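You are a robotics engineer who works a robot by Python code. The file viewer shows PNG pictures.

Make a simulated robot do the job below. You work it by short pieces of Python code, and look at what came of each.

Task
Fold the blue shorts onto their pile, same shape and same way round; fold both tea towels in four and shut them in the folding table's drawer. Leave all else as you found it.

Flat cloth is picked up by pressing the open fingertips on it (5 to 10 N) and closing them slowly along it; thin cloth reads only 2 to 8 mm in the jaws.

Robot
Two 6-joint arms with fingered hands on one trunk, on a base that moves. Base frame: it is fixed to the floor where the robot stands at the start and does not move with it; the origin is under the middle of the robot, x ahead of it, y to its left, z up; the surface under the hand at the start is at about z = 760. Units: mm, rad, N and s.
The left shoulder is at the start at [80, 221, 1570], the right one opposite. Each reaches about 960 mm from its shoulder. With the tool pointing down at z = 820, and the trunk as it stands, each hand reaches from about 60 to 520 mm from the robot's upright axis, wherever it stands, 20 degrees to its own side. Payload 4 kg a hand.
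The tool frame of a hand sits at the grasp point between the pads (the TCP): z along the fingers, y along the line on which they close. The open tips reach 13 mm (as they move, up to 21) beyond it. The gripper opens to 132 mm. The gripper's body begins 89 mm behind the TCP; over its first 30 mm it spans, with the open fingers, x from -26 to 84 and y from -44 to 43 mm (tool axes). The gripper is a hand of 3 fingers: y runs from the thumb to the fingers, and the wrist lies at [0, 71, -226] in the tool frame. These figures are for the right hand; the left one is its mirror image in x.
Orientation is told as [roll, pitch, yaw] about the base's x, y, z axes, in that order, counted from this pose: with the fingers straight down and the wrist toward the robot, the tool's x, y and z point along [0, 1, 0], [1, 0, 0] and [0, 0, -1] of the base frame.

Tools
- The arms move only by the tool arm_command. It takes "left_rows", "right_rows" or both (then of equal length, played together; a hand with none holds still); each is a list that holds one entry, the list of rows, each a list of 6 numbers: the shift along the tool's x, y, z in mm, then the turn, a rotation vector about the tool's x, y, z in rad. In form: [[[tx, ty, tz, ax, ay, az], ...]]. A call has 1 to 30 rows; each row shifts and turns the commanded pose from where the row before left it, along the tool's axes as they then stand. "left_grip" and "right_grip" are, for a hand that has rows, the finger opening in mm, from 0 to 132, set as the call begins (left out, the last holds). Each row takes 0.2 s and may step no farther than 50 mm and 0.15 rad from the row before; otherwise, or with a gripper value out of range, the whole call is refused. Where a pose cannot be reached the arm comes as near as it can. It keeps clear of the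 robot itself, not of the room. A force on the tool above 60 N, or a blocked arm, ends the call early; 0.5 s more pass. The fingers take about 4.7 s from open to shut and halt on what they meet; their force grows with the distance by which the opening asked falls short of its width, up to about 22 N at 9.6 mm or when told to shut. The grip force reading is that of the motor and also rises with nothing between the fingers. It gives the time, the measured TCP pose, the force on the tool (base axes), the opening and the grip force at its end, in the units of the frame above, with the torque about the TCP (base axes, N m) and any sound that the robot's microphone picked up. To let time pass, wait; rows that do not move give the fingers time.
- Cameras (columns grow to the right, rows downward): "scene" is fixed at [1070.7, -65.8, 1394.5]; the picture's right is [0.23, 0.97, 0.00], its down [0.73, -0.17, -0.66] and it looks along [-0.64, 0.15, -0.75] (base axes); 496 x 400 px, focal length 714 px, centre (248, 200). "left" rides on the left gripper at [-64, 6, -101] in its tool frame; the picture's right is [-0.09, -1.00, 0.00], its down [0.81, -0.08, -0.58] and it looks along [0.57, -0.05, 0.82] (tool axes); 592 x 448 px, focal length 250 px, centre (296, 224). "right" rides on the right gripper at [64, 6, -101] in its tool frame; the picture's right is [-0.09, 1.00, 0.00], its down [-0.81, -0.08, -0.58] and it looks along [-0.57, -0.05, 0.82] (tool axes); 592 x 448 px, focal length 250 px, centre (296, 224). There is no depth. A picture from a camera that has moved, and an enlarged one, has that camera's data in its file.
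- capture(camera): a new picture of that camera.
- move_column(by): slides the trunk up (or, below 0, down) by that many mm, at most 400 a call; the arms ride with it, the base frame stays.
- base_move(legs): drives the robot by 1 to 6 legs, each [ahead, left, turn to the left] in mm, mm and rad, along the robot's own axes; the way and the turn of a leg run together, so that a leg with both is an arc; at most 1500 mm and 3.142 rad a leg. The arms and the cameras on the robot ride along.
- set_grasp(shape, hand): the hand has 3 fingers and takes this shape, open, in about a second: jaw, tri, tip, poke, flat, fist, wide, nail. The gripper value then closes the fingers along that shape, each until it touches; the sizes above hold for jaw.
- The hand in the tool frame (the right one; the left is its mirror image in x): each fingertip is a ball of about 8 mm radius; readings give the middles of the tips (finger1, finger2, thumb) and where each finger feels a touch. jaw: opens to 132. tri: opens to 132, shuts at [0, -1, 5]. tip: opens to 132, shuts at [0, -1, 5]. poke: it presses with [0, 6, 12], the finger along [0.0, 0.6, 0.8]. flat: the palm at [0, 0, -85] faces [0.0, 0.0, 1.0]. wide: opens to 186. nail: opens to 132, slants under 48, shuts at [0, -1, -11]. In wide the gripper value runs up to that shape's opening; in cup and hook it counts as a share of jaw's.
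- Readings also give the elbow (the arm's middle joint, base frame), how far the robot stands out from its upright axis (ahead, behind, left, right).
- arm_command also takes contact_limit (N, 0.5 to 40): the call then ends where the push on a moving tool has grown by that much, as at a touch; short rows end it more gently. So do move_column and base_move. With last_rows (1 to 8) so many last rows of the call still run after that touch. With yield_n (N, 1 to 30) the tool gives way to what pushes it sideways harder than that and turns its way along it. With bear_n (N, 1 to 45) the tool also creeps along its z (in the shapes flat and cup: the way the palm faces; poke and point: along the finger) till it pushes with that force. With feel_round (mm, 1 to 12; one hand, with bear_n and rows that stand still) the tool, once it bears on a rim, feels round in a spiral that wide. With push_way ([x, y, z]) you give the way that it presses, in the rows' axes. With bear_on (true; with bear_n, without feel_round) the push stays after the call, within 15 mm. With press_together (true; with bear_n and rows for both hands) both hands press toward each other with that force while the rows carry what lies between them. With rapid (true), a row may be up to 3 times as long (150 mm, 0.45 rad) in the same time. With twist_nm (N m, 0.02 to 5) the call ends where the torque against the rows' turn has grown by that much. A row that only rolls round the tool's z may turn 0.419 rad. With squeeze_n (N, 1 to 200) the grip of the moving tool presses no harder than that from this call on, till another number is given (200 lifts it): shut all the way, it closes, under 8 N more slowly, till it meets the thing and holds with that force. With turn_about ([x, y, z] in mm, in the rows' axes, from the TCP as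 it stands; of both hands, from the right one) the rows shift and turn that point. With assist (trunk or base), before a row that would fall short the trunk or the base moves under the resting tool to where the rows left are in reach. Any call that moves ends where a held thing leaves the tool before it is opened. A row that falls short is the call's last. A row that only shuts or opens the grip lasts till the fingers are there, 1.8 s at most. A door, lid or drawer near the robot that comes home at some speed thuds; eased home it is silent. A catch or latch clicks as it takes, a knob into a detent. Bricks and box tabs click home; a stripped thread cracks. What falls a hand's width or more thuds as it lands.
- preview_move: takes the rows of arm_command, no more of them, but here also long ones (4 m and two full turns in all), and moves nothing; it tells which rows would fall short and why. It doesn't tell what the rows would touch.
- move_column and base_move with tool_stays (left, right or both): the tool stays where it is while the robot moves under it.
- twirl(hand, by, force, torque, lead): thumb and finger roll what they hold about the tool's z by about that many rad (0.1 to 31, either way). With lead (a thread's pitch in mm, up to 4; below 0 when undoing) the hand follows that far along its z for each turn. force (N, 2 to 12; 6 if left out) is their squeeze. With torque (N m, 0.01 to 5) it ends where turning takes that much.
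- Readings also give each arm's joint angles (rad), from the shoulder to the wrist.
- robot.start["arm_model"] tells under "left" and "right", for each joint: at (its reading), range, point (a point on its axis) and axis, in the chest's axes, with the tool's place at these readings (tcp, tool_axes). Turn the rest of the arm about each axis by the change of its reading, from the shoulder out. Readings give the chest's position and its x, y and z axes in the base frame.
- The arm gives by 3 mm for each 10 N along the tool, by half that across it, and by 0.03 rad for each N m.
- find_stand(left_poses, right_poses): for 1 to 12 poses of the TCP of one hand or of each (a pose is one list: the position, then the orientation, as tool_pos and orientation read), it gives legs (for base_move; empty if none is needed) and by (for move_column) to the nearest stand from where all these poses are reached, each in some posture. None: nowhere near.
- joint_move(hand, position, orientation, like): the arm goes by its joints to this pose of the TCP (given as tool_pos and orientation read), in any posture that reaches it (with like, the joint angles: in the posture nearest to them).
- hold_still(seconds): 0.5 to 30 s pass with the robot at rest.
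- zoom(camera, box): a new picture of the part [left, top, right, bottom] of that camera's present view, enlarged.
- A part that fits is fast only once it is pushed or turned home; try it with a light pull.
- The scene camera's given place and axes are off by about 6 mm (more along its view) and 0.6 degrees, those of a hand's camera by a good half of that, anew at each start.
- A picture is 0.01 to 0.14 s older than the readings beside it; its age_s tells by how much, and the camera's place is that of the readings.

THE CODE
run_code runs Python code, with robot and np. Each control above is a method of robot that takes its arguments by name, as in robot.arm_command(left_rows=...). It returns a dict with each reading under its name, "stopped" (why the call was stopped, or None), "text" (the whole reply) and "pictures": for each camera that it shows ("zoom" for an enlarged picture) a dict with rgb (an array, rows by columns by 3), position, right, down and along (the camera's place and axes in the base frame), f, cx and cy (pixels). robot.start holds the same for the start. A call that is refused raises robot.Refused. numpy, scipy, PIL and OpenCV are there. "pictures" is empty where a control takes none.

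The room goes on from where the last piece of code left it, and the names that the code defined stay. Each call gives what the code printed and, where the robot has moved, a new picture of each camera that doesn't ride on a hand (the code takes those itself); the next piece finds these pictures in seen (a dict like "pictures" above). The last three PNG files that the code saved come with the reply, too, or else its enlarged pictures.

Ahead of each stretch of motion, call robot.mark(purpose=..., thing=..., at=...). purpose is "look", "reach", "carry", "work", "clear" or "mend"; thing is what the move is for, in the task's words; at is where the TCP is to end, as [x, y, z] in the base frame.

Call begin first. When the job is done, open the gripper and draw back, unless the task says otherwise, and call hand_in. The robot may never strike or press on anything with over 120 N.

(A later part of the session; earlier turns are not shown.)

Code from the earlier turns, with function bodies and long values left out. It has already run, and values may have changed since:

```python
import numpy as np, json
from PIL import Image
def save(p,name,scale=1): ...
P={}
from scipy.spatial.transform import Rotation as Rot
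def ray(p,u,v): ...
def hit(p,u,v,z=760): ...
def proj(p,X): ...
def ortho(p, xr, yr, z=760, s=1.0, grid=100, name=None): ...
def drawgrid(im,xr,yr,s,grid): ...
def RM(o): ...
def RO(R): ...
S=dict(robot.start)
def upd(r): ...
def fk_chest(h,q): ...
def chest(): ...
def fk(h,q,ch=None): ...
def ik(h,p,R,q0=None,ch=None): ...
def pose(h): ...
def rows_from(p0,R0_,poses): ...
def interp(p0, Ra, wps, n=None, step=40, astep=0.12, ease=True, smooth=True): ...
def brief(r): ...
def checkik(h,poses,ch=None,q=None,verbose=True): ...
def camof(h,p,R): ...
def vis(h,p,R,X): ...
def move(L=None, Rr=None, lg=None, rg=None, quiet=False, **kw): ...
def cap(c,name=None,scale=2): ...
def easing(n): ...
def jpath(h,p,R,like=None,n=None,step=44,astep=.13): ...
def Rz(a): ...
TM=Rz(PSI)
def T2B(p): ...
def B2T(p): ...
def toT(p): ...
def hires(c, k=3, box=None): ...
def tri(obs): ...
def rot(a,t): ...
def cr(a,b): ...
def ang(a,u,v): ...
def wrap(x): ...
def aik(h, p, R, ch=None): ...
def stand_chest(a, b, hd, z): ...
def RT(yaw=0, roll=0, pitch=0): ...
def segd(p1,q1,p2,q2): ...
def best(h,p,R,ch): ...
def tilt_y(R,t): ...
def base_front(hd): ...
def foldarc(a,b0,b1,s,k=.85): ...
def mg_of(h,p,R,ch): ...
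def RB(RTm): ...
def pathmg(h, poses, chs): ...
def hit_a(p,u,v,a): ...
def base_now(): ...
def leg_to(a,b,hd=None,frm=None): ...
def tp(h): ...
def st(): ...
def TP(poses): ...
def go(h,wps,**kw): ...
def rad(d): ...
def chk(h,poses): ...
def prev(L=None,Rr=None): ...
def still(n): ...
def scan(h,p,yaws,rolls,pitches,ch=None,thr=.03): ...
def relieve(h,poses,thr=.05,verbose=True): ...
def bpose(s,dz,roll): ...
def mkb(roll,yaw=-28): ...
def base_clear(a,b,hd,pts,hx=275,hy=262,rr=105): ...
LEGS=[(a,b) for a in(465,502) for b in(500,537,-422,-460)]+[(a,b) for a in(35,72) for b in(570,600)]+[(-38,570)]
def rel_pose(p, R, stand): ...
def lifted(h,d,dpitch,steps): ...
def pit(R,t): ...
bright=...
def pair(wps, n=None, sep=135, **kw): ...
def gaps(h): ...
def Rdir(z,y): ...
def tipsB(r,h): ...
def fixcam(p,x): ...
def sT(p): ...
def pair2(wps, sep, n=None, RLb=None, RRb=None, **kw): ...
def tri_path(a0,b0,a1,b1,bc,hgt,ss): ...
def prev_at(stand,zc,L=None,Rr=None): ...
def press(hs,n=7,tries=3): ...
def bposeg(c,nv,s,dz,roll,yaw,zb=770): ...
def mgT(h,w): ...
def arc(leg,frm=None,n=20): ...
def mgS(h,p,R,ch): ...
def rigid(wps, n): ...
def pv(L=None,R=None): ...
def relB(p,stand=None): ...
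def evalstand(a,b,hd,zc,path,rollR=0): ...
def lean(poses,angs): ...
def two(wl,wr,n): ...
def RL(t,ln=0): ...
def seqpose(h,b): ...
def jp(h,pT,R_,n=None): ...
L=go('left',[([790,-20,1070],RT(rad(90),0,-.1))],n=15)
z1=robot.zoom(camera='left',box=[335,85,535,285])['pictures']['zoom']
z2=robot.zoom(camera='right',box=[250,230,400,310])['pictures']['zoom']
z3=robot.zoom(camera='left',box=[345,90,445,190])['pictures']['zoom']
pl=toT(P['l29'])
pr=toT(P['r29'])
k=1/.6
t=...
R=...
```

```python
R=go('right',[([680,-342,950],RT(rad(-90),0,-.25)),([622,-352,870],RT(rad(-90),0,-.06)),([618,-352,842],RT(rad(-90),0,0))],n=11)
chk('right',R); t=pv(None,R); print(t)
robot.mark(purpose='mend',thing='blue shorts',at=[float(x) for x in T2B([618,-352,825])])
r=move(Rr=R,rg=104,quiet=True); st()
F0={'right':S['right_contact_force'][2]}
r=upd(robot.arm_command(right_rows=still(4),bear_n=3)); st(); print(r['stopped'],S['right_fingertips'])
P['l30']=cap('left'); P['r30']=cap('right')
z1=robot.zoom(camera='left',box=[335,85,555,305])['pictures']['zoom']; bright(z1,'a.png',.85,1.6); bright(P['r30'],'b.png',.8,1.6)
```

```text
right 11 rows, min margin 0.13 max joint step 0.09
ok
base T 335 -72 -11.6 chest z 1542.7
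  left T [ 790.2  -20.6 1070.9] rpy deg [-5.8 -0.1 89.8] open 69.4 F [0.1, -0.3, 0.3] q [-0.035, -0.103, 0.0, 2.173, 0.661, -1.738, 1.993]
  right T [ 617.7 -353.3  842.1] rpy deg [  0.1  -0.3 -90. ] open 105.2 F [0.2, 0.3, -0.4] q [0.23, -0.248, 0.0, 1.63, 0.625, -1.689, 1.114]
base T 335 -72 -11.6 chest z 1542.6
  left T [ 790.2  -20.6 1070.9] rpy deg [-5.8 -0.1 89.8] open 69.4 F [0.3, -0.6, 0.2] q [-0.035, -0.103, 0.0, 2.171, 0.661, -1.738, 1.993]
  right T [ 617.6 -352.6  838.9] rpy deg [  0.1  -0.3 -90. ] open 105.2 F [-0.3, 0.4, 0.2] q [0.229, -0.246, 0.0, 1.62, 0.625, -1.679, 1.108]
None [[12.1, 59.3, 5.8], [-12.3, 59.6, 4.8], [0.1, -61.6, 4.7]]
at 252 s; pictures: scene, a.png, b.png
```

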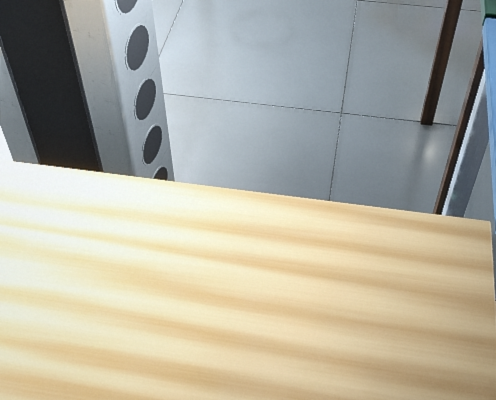

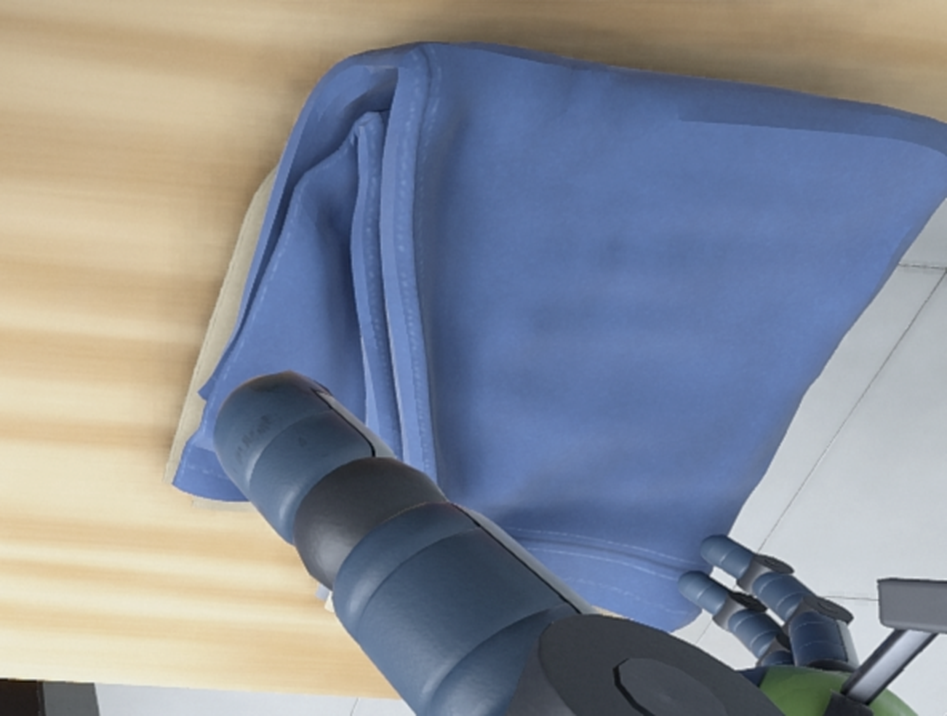

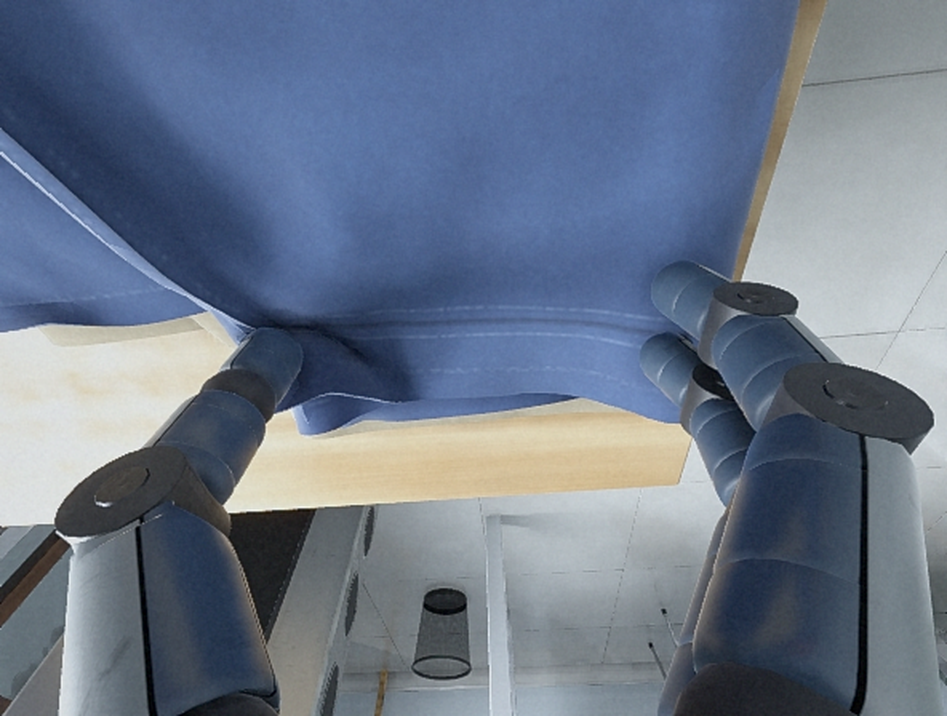

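```python
r=upd(robot.arm_command(right_rows=[[[0,0,3,0,0,0]]*8],contact_limit=3)); st(); print(r['stopped'],S['right_fingertips'])
P['r31']=cap('right')
z1=robot.zoom(camera='left',box=[335,85,555,305])['pictures']['zoom']; bright(z1,'a.png',.85,1.6); bright(P['r31'],'b.png',.8,1.6)
```

```text
base T 335 -72 -11.6 chest z 1542.6
  left T [ 790.2  -20.6 1070.8] rpy deg [-5.8 -0.1 89.8] open 69.4 F [0.2, -0.5, 0.0] q [-0.035, -0.103, 0.0, 2.171, 0.661, -1.738, 1.993]
  right T [ 618.3 -353.4  815.2] rpy deg [  0.1  -0.3 -90. ] open 105.2 F [-0.3, 0.3, 0.3] q [0.23, -0.223, 0.0, 1.527, 0.621, -1.623, 1.066]
None [[12.1, 59.3, 5.8], [-12.3, 59.6, 4.8], [0.1, -61.6, 4.7]]
at 257 s; pictures: scene, a.png, b.png
```

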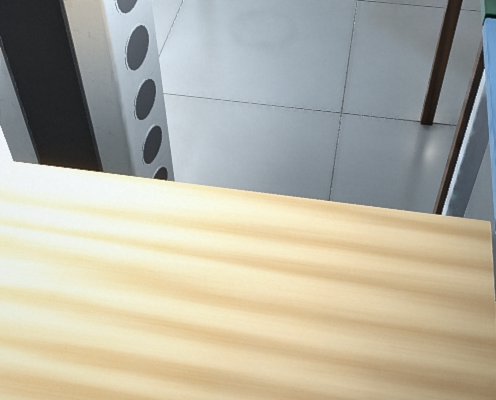

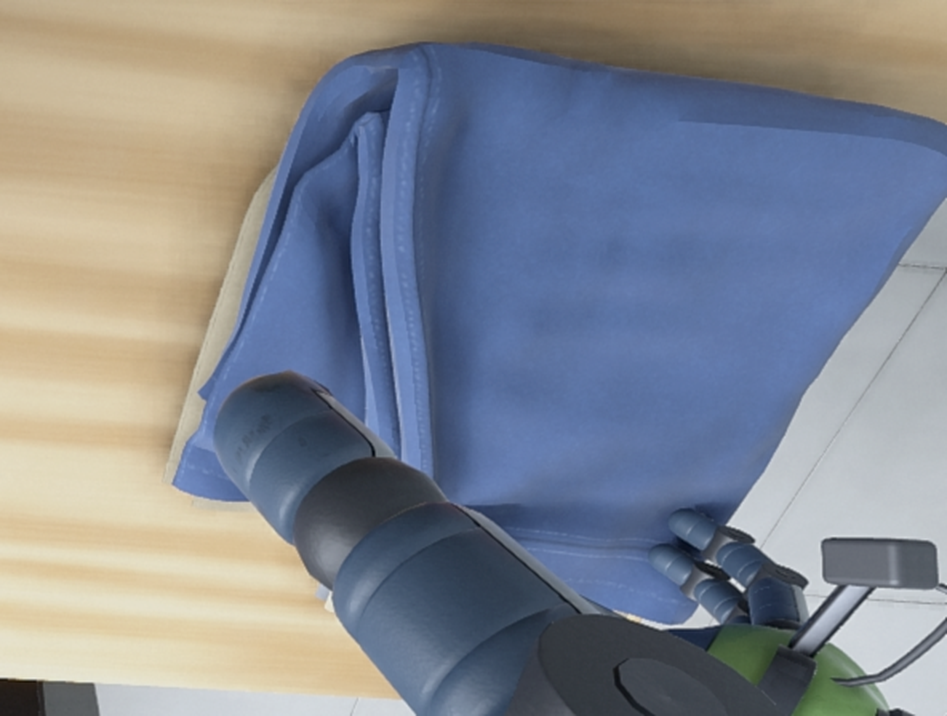

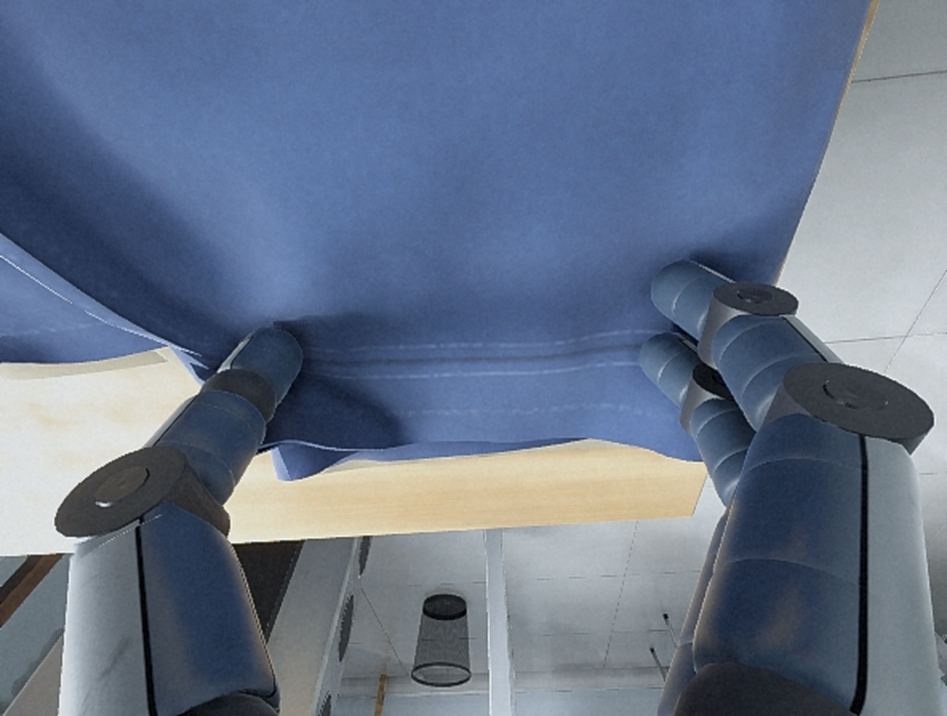

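```python
r=upd(robot.arm_command(right_rows=[[[0,0,2.5,0,0,0]]*9],contact_limit=3)); st(); print(r['stopped'],S['right_fingertips'])
P['r31']=cap('right')
z1=robot.zoom(camera='left',box=[335,85,555,305])['pictures']['zoom']; bright(z1,'a.png',.85,1.6); bright(P['r31'],'b.png',.8,1.6)
```

```text
base T 335 -72 -11.6 chest z 1542.6
  left T [ 790.1  -20.5 1070.8] rpy deg [-5.8 -0.1 89.8] open 69.4 F [0.2, -0.6, 0.4] q [-0.035, -0.103, 0.0, 2.171, 0.661, -1.738, 1.993]
  right T [ 617.7 -353.4  807.5] rpy deg [  0.1  -0.3 -90. ] open 102.5 F [0.5, 0.9, 1.5] q [0.232, -0.216, 0.0, 1.496, 0.62, -1.606, 1.052]
stopped in row 5 (right hand): the force on the tool changed by as much as was asked; the commanded pose now lies on the row's line, as far along as the tool got [[12.1, 59.3, 5.8], [-12.3, 59.6, 4.8], [-0.2, -61.3, 3.5]]
at 261 s; pictures: scene, a.png, b.png
```

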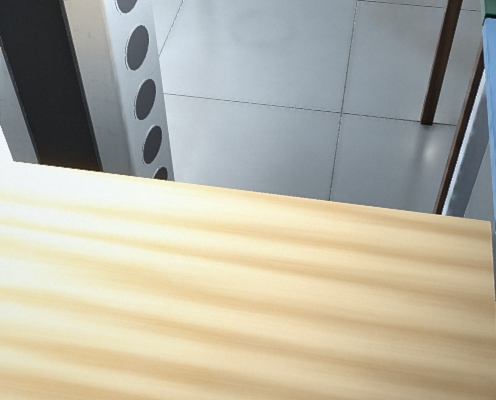

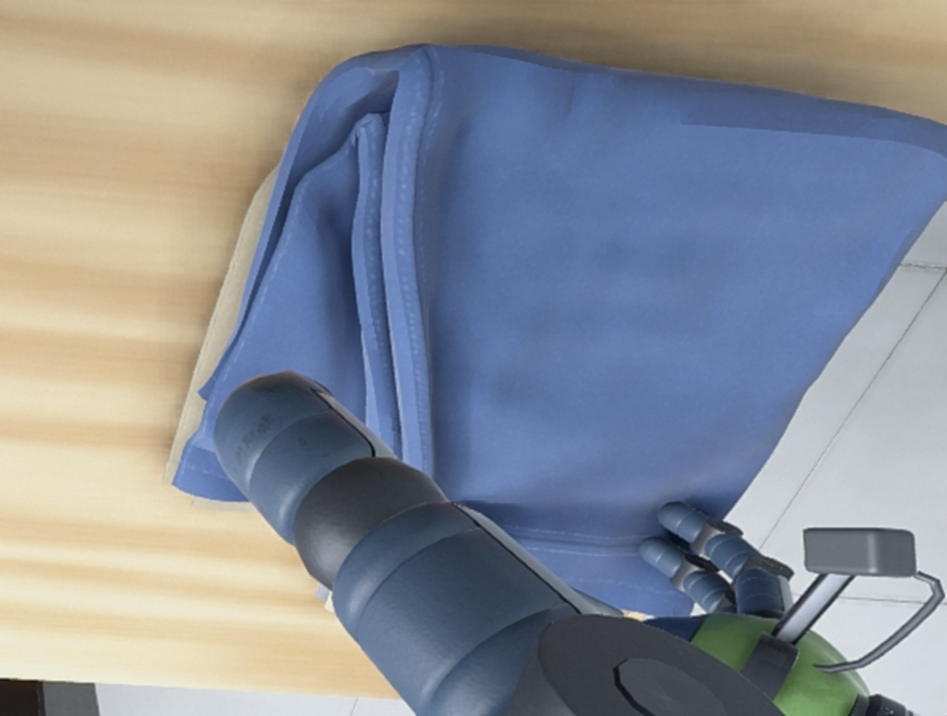

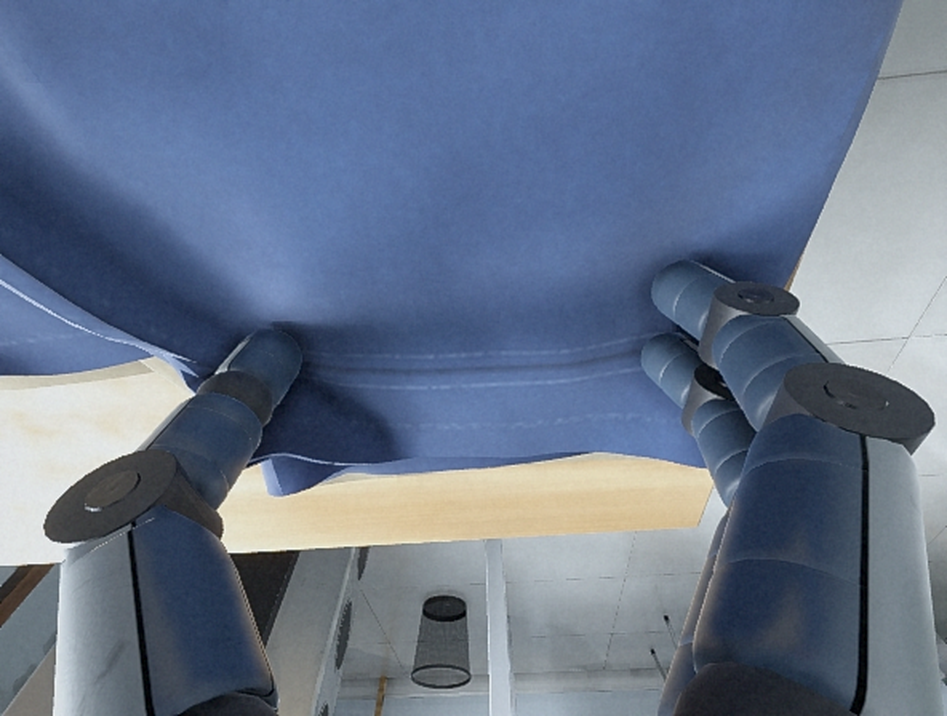

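```python
p,R_=tp('right')
R=go('right',[(p+[-28,0,-1.0],R_)],n=6)
robot.mark(purpose='mend',thing='blue shorts',at=[float(x) for x in R[-1][0]])
r=move(Rr=R,quiet=True); st(); print(r['stopped'],S['right_fingertips'])
P['r32']=cap('right'); P['l32']=cap('left')
z1=robot.zoom(camera='left',box=[335,85,555,305])['pictures']['zoom']; bright(z1,'a.png',.85,1.6); bright(P['r32'],'b.png',.8,1.6)
```

```text
base T 335 -72 -11.6 chest z 1542.6
  left T [ 790.2  -20.4 1070.8] rpy deg [-5.8 -0.1 89.8] open 69.4 F [0.2, -0.6, 0.2] q [-0.035, -0.103, 0.0, 2.171, 0.661, -1.738, 1.993]
  right T [ 589.9 -353.4  806.8] rpy deg [  0.2  -0.3 -90.1] open 104.4 F [2.6, -1.1, 0.8] q [0.279, -0.279, 0.0, 1.546, 0.606, -1.62, 1.007]
None [[12.1, 59.3, 5.8], [-12.3, 59.6, 4.8], [-0.2, -61.3, 3.5]]
at 263 s; pictures: scene, a.png, b.png
```

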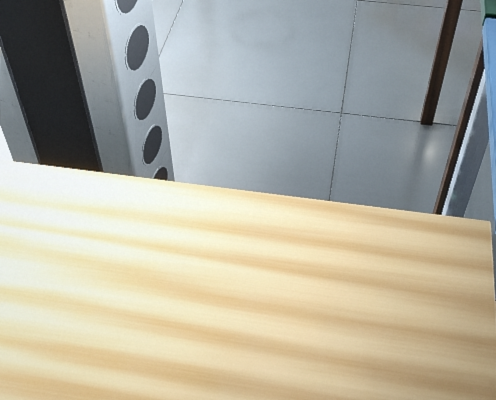

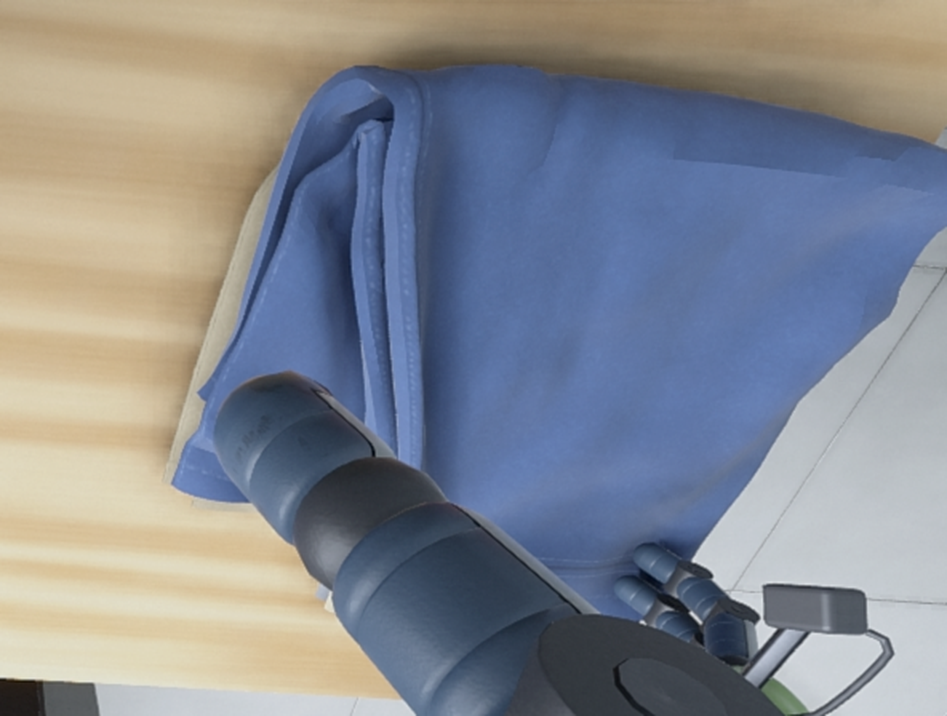

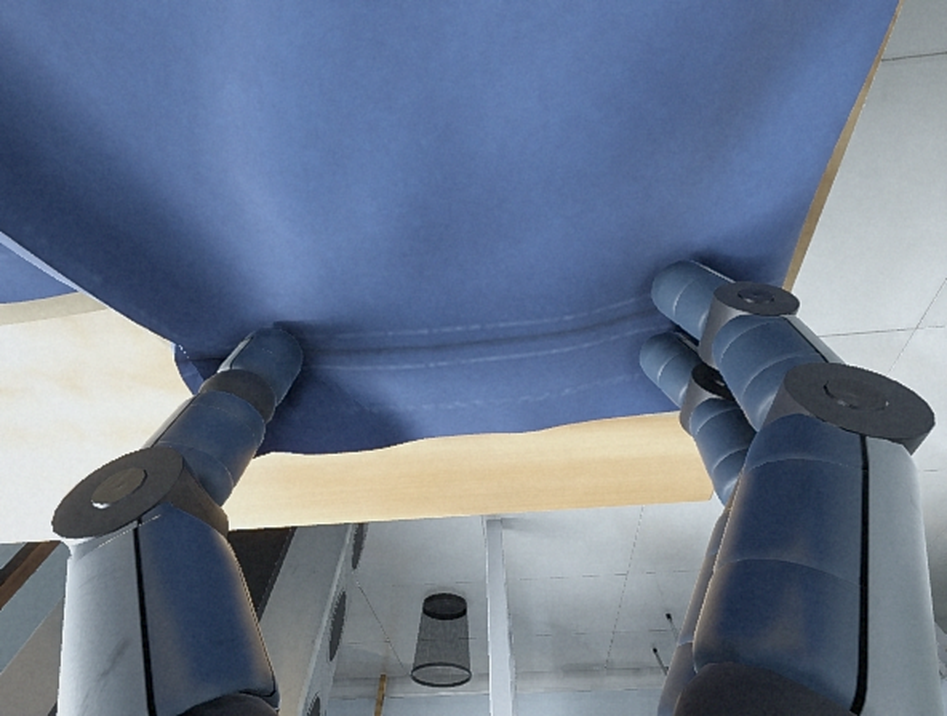

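```python
pr=toT(P['r32']); pl=toT(P['l32']); zl=toT(z1)
for u,v in[(320,456),(500,433),(665,412)]: print([hit(pr,u/1.6,v/1.6,z).round() for z in(795,805,815)])
for u,v in[(360,66),(520,66),(750,100),(940,140)]: print([hit(zl,u/1.6,v/1.6,z).round() for z in(800,815)])
```

```text
[array([ 531., -284.,  795.]), array([ 541., -291.,  805.]), array([ 552., -297.,  815.])]
[array([ 537., -360.,  795.]), array([ 547., -360.,  805.]), array([ 557., -360.,  815.])]
[array([ 542., -424.,  795.]), array([ 552., -418.,  805.]), array([ 561., -412.,  815.])]
[array([ 831., -176.,  800.]), array([ 831., -170.,  815.])]
[array([ 837., -244.,  800.]), array([ 837., -235.,  815.])]
[array([ 832., -348.,  800.]), array([ 833., -335.,  815.])]
[array([ 824., -441.,  800.]), array([ 825., -424.,  815.])]
at 263 s; pictures: none, as the robot has not moved
```

```python
p,R_=tp('right'); Q=rot((1,0,0),.035)@R_
print((Q@np.array([0,60,5]))[2],(Q@np.array([0,-61,4]))[2])
R=go('right',[(p+[-1,0,-2.5],Q),(p+[-19,0,-3.0],Q)],n=6,smooth=False)
R+=TP(interp(p+[-19,0,-3.0],Q,[(p+[-17,0,30],Q),(np.array([680,-330,960]),RT(rad(-90),0,-.22))],n=8))
chk('right',R); t=pv(None,R); print(t)
robot.mark(purpose='mend',thing='blue shorts',at=[float(x) for x in R[5][0]])
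r=move(Rr=R,quiet=True); st(); print(r['stopped'])
P['r33']=hires('right',2); P['l33']=hires('left',3)
bright(P['r33'],'b.png',.8,.8)
ims=[ortho(toT(P[k]),(460,900),(-500,-80),805,1.6,50) for k in ['l33','r33']]
Image.fromarray(np.hstack(ims)).save('o1.png')
```

```text
-6.7974565435270735 -2.1684590591234807
right 14 rows, min margin 0.23 max joint step 0.1
ok
base T 335 -72 -11.6 chest z 1542.6
  left T [ 790.4  -20.6 1070.7] rpy deg [-5.8 -0.1 89.8] open 69.4 F [0.1, -0.6, 0.4] q [-0.035, -0.103, 0.0, 2.173, 0.661, -1.738, 1.993]
  right T [ 680.  -329.2  959.2] rpy deg [ 12.2  -0.1 -89.9] open 105.7 F [-0.5, 0.5, -0.6] q [0.133, -0.276, 0.0, 1.983, 0.731, -1.731, 1.269]
None
at 267 s; pictures: scene, b.png, o1.png
```

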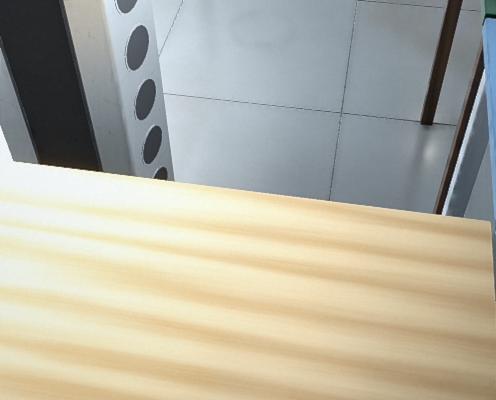

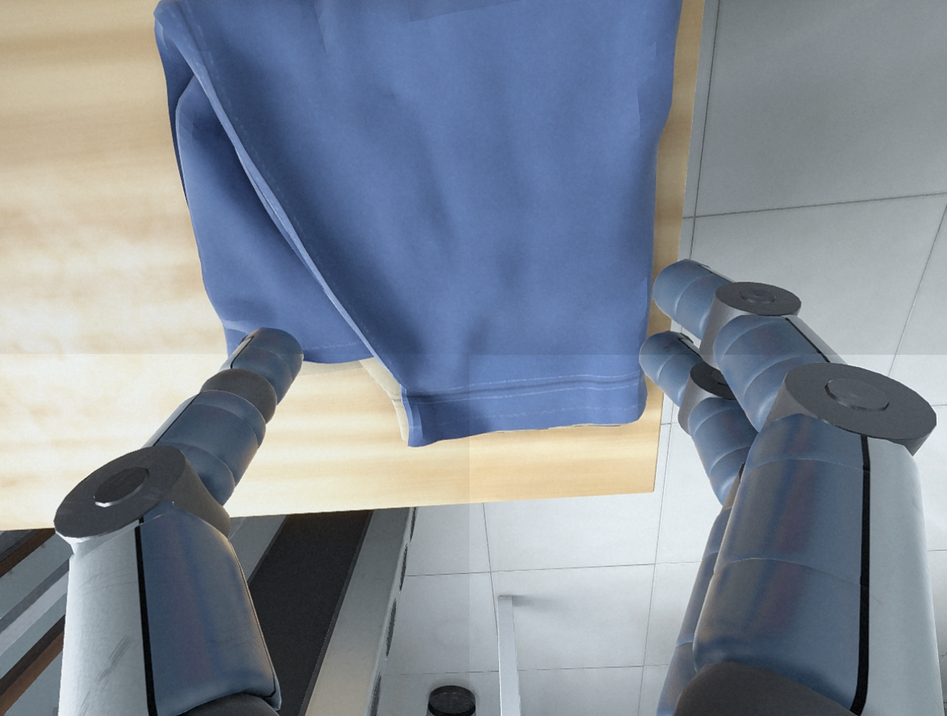

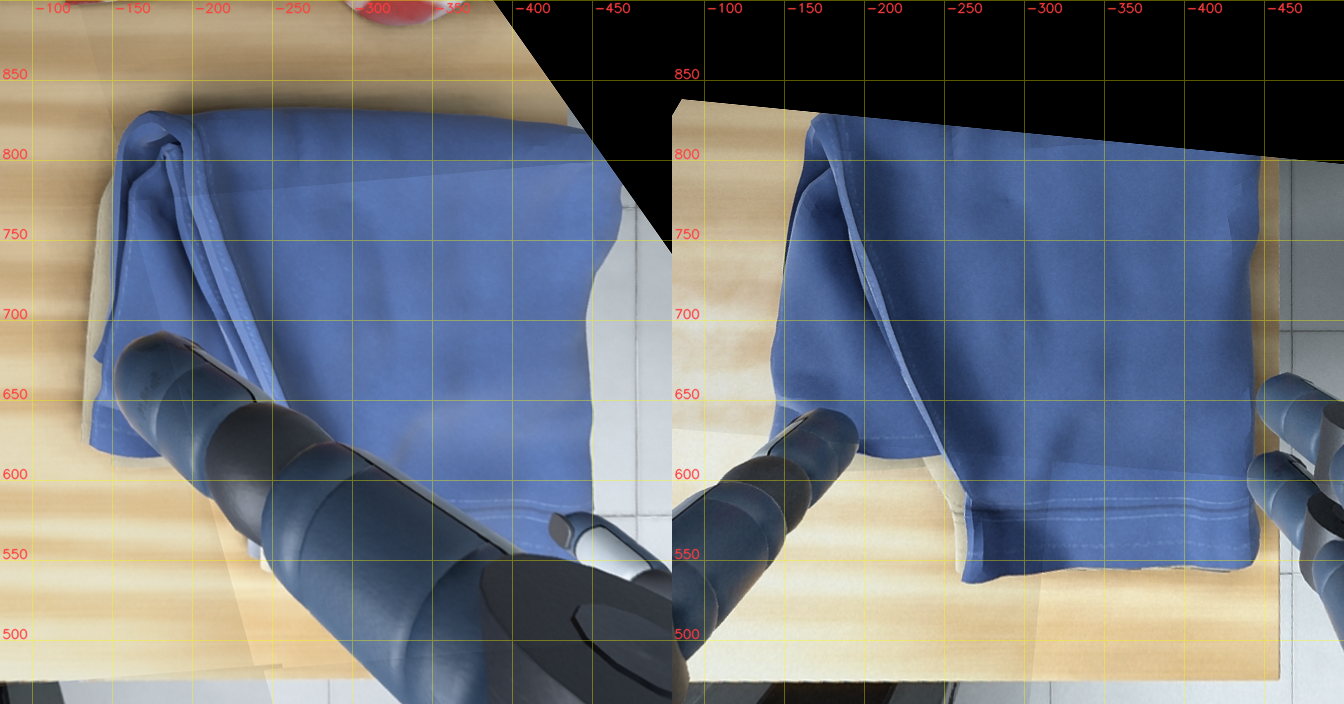

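```python
Q=rot((1,0,0),.02)@RT(rad(-90),0,0)
R=go('right',[([752,-322,880],RT(rad(-90),0,-.08)),([764,-320,826],Q)],n=7)
chk('right',R); t=pv(None,R); print(t)
robot.mark(purpose='mend',thing='blue shorts',at=[float(x) for x in T2B([738,-320,812])])
r=move(Rr=R,rg=126,quiet=True); f0=np.array(S['right_contact_force']); print(f0)
r=upd(robot.arm_command(right_rows=[[[0,0,2.5,0,0,0]]*10],contact_limit=5)); st(); print(r['stopped'],S['right_fingertips'])
z1=robot.zoom(camera='left',box=[335,85,555,305])['pictures']['zoom']; bright(z1,'a.png',.85,1.6)
```

```text
right 7 rows, min margin 0.29 max joint step 0.15
ok
[-0.3  0.4 -0.3]
base T 335 -72 -11.6 chest z 1542.6
  left T [ 790.1  -20.5 1070.8] rpy deg [-5.8 -0.1 89.8] open 69.4 F [0.0, -0.3, 0.5] q [-0.035, -0.103, 0.0, 2.173, 0.661, -1.738, 1.993]
  right T [ 765.5 -320.2  804.4] rpy deg [  0.3   1.2 -90. ] open 125.8 F [-0.2, 0.5, 2.1] q [0.016, 0.152, 0.0, 1.082, 0.705, -1.454, 1.183]
stopped in row 10 (right hand): the force on the tool changed by as much as was asked; the commanded pose now lies on the row's line, as far along as the tool got [[11.7, 71.0, 4.5], [-11.2, 70.9, 5.0], [-0.3, -72.7, 3.9]]
at 272 s; pictures: scene, a.png
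```

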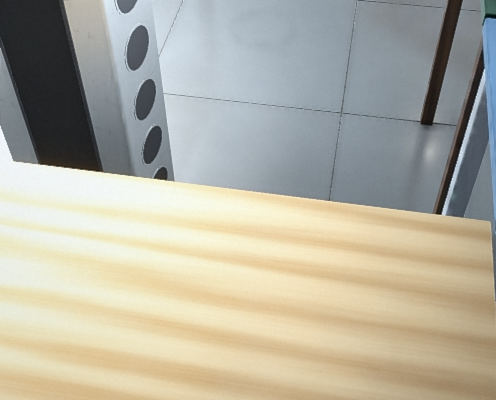

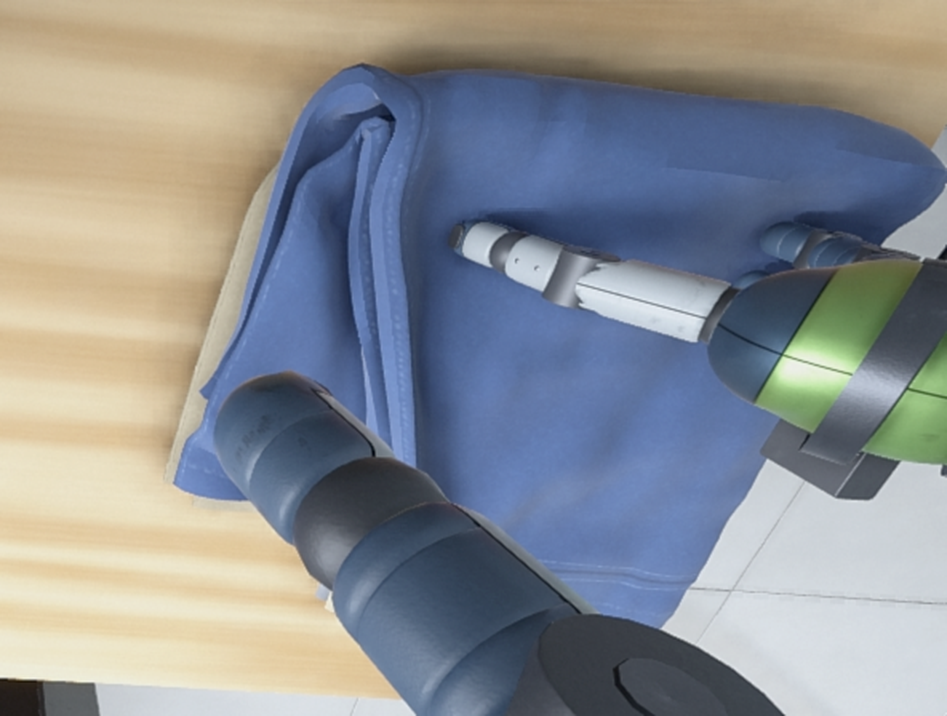

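```python
p,R_=tp('right')
R=go('right',[(p+[-28,0,-1],R_)],n=7)
r=move(Rr=R,quiet=True,bear_n=5); st(); print(r['stopped'])
z1=robot.zoom(camera='left',box=[335,85,555,305])['pictures']['zoom']; bright(z1,'a.png',.85,1.6)
```

```text
base T 335 -72 -11.6 chest z 1542.7
  left T [ 790.3  -20.3 1070.8] rpy deg [-5.8 -0.1 89.8] open 69.4 F [-0.1, -0.3, 0.5] q [-0.035, -0.105, 0.0, 2.173, 0.661, -1.738, 1.993]
  right T [ 739.1 -319.9  802.1] rpy deg [  0.6   1.1 -89.9] open 126.5 F [4.1, -1.0, 5.0] q [0.03, 0.073, 0.0, 1.176, 0.7, -1.468, 1.176]
None
at 273 s; pictures: scene, a.png
```

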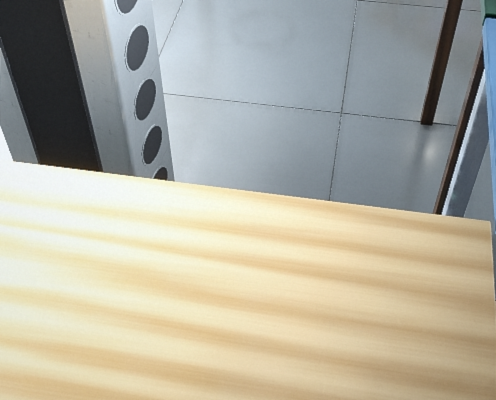

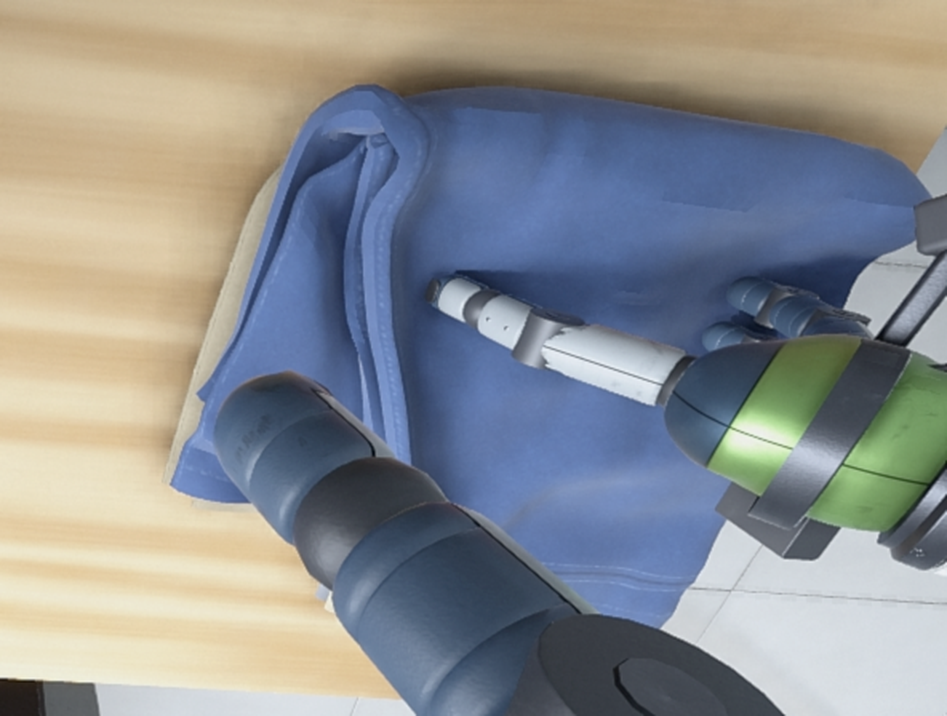

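```python
p,R_=tp('right'); a0,b0,h0=base_now()
pe,Re=rel_pose([215,-206,950],pit(RT(0),-1.1),(-215,15,0))
up=TP(interp(p,R_,[(p+[0,0,45],R_)],n=3))
R=up+TP(interp(p+[0,0,45],R_,[((p+pe)/2+[10,0,25],Rot.from_matrix(np.array([R_,Re])).mean().as_matrix()),(pe,Re)],n=15))
chk('right',R); t=pv(None,R); print(t,pe)
if t=='ok':
    robot.mark(purpose='clear',thing='blue shorts',at=[float(x) for x in R[-1][0]])
    r=move(Rr=R,rg=45,quiet=True); st(); print(r['stopped'])
    P['l34']=hires('left',3)
    z1=robot.zoom(camera='left',box=[335,85,555,305])['pictures']['zoom']; bright(z1,'a.png',.85,1.6)
    ortho(toT(P['l34']),(460,900),(-500,-80),805,1.6,50,'o1.png')
```

```text
right 18 rows, min margin 0.41 max joint step 0.12
ok [ 711.80116403 -374.8460433   950.        ]
base T 335 -72 -11.6 chest z 1542.6
  left T [ 790.1  -20.5 1070.9] rpy deg [-5.8 -0.1 89.8] open 69.4 F [0.0, -0.4, 0.6] q [-0.035, -0.101, 0.0, 2.171, 0.661, -1.738, 1.993]
  right T [ 709.6 -374.8  947.4] rpy deg [  0.  -62.5 -11.8] open 45.2 F [-1.3, -1.6, 0.1] q [-0.021, -0.522, 0.0, 1.957, -0.012, -1.04, 0.03]
None
at 280 s; pictures: scene, a.png, o1.png
```

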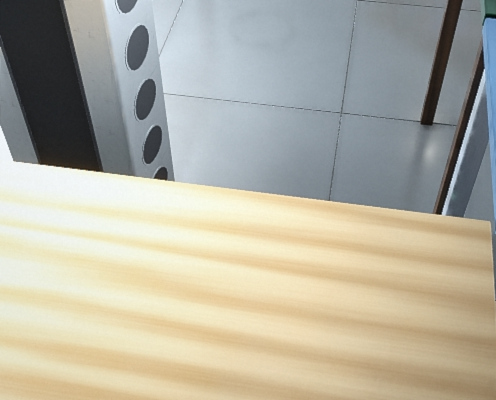

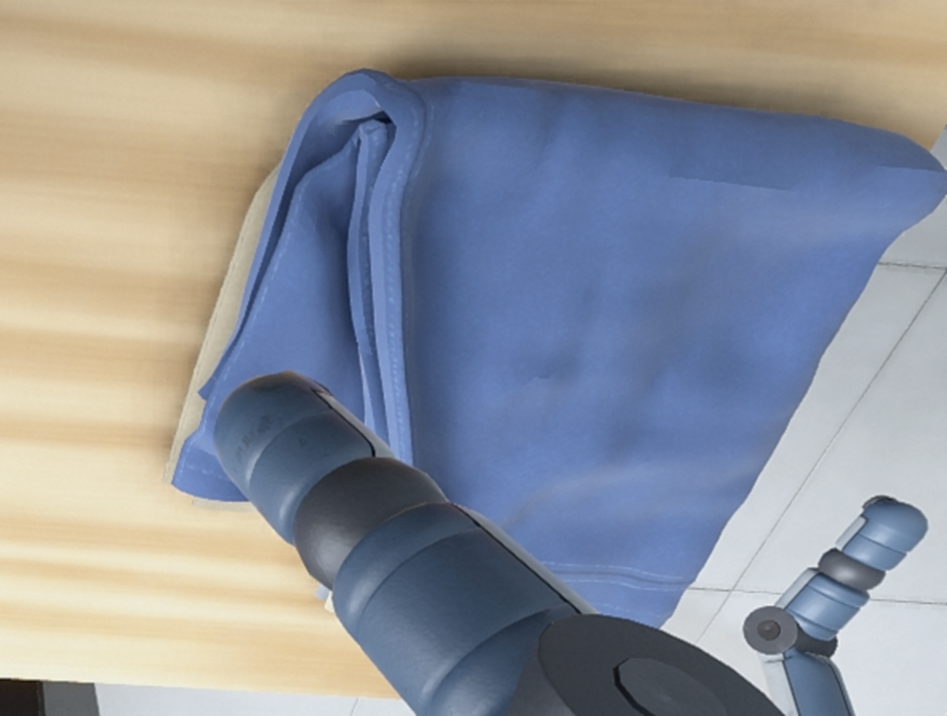

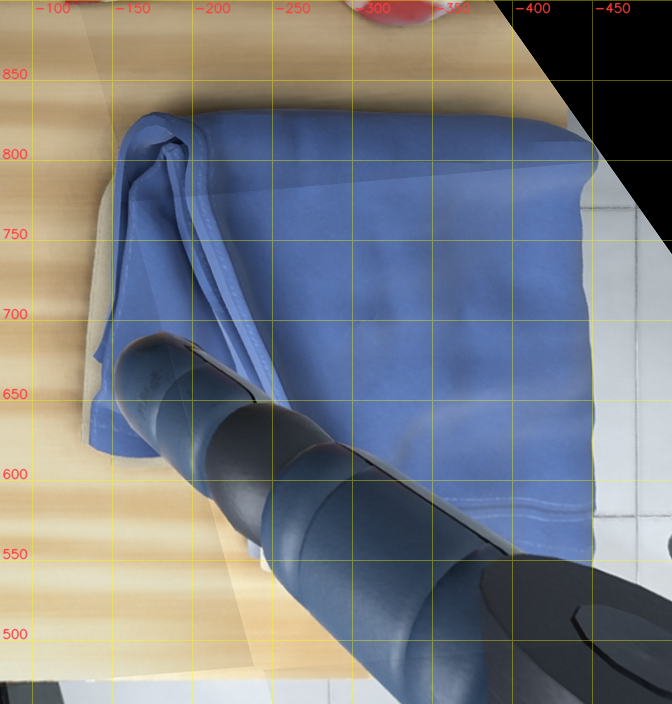

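```python
ims=[ortho(toT(P[k]),(-1000,300),(-700,700),0,.45,100) for k in ['l29','r33']]
Image.fromarray(np.hstack(ims)).save('o1.png')
lg=leg_to(-215,15,0); print(lg,[round(base_clear(a,b,h,LEGS+[(-693,-281)])) for a,b,h in arc(lg)])
```

```text
[-557.1297209788574, 30.467730290139983, 0.20312097952136088] [57, 67, 79, 94, 112, 130, 150, 171, 192, 215, 237, 260, 284, 307, 307, 305, 304, 301, 281, 257, 233]
at 280 s; pictures: o1.png
```

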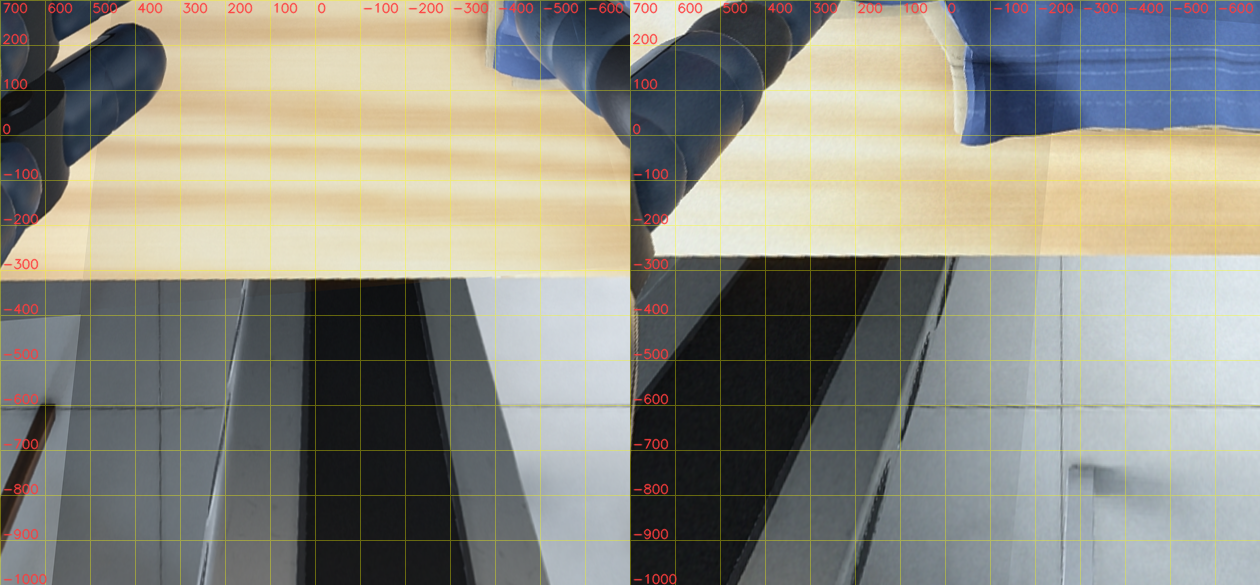

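```python
robot.mark(purpose='reach',thing="folding table's drawer",at=[float(x) for x in T2B([215,-206,950])])
r=upd(robot.base_move(legs=[lg])); print(r['stopped']); st()
P['r35']=hires('right',3); bright(P['r35'],'a.png',.8,.7)
P['l35']=cap('left'); bright(P['l35'],'b.png',.8,1.5)
```

```text
None
base T -221 10 0.5 chest z 1542.6
  left T [ 209.1  159.3 1072.2] rpy deg [-6.100e+00 -1.000e-01  1.021e+02] open 69.4 F [0.5, -0.3, 0.8] q [-0.035, -0.103, 0.0, 2.171, 0.661, -1.738, 1.993]
  right T [ 206.8 -204.1  948.6] rpy deg [  0.5 -62.9  -0. ] open 45.2 F [-1.6, -2.4, -0.2] q [-0.017, -0.522, 0.0, 1.953, -0.005, -1.033, 0.024]
at 283 s; pictures: scene, a.png, b.png
```

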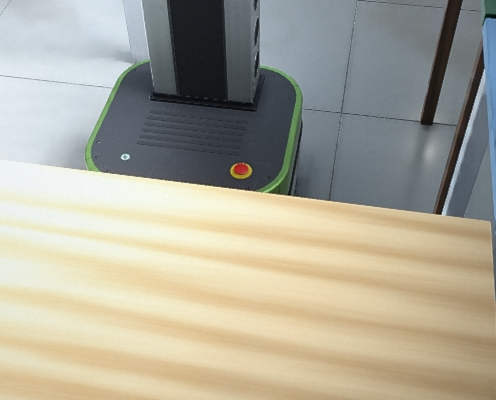

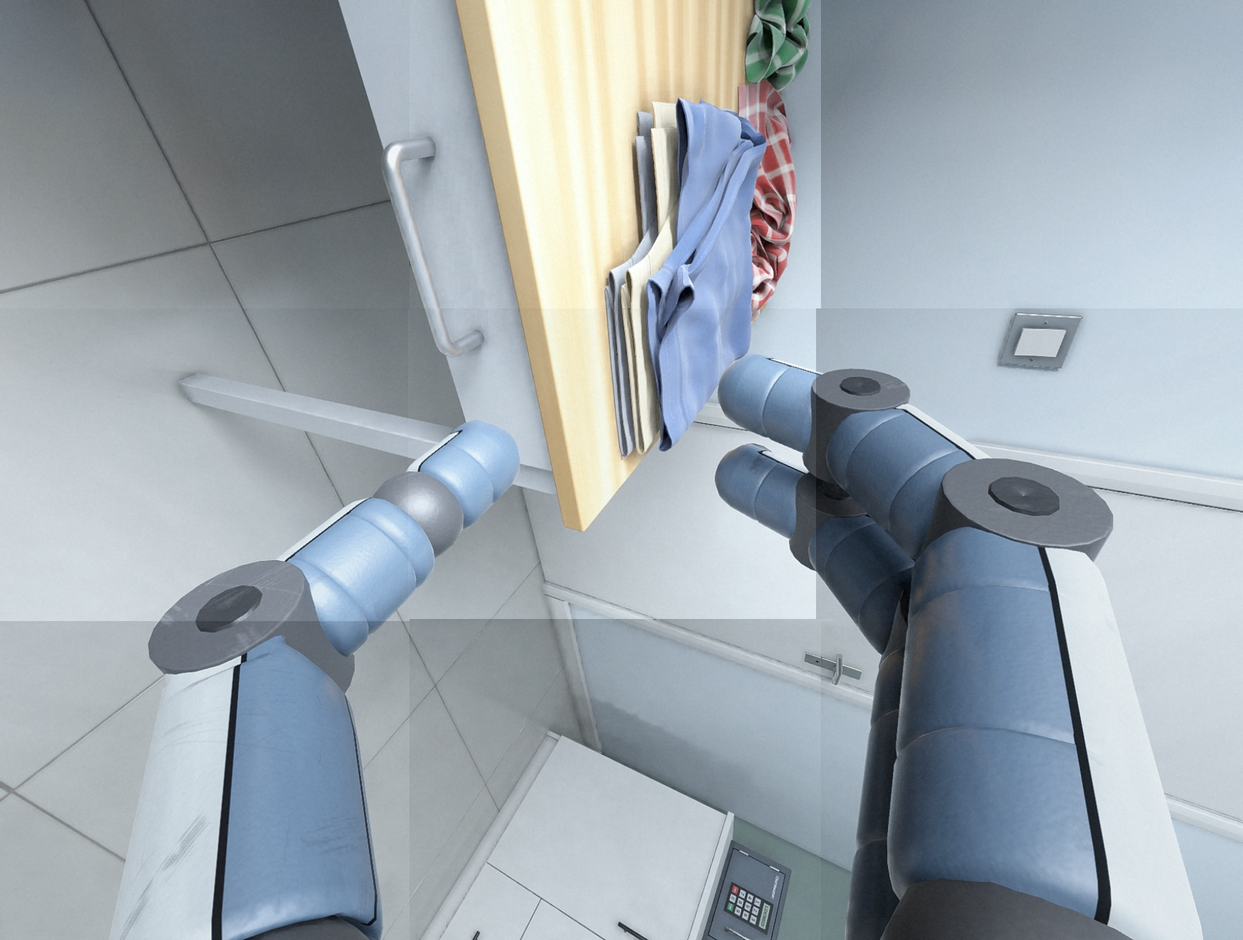

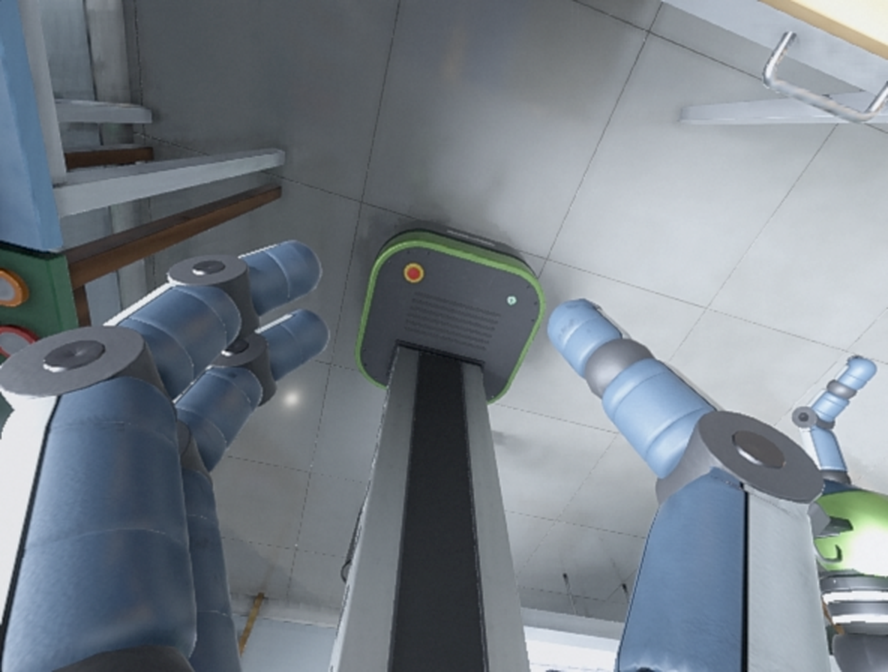

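```python
pr=toT(P['r35']); pl=toT(P['l35'])
for nm,(u1,v1,u2,v2) in dict(bendL=(393,153,768,80),bendR=(450,349,862,118),postL=(431,146,790,36)).items():
    print(nm,tri([(pr,u1/.7,v1/.7),(pl,u2/1.5,v2/1.5)]))
def hita(p,u,v,a):
    d=ray(p,u,v); o=np.array(p['position']); return o+d*(a-o[0])/d[0]
for u,v in[(338,0),(465,420),(486,0),(456,0),(583,530),(566,527),(477,340)]: print(u,v,hita(pr,u/.7,v/.7,455).round(),hita(pr,u/.7,v/.7,434).round())
```

```text
bendL (array([ 408.46766262, -153.06285964,  684.90686736]), [2.0, 2.0])
bendR (array([ 414.39662414, -291.18985206,  676.2771941 ]), [0.8, 0.8])
postL (array([ 449.61320969, -152.37674415,  679.10274729]), [1.8, 1.8])
338 0 [455. -64. 622.] [434. -69. 646.]
465 420 [ 455. -389.  622.] [ 434. -373.  646.]
486 0 [455. -82. 745.] [434. -85. 761.]
456 0 [455. -78. 722.] [434. -82. 740.]
583 530 [ 455. -499.  746.] [ 434. -477.  762.]
566 527 [ 455. -502.  724.] [ 434. -479.  742.]
477 340 [ 455. -299.  667.] [ 434. -290.  688.]
at 283 s; pictures: none, as the robot has not moved
```

```python
robot.mark(purpose='reach',thing="folding table's drawer",at=[float(x) for x in T2B([421,-222,678])])
r=upd(robot.move_column(by=-155)); print(r['stopped'])
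RH=pit(RT(0),-1.35)
R=go('right',[([290,-220,715],pit(RT(0),-1.3)),([362,-222,690],RH)],n=8)
chk('right',R); t=pv(None,R+TP([(np.array([421,-222,678]),RH)])); print(t)
if t=='ok':
    r=move(Rr=R,rg=40,quiet=True); st(); print(r['stopped'])
    P['r36']=cap('right'); bright(P['r36'],'a.png',.8,1.8)
```

```text
None
right 8 rows, min margin 0.66 max joint step 0.13
ok
base T -221 10 0.5 chest z 1388.1
  left T [212.  159.6 916.1] rpy deg [-5.800e+00 -1.000e-01  1.021e+02] open 69.4 F [0.2, -0.7, 0.1] q [-0.033, -0.105, 0.0, 2.173, 0.661, -1.738, 1.993]
  right T [ 362.3 -221.5  689.4] rpy deg [  1.  -77.4  -0.8] open 40.3 F [-1.9, -2.2, -0.3] q [0.051, -0.052, 0.0, 1.103, 0.075, -0.396, -0.099]
None
at 287 s; pictures: scene, a.png
```

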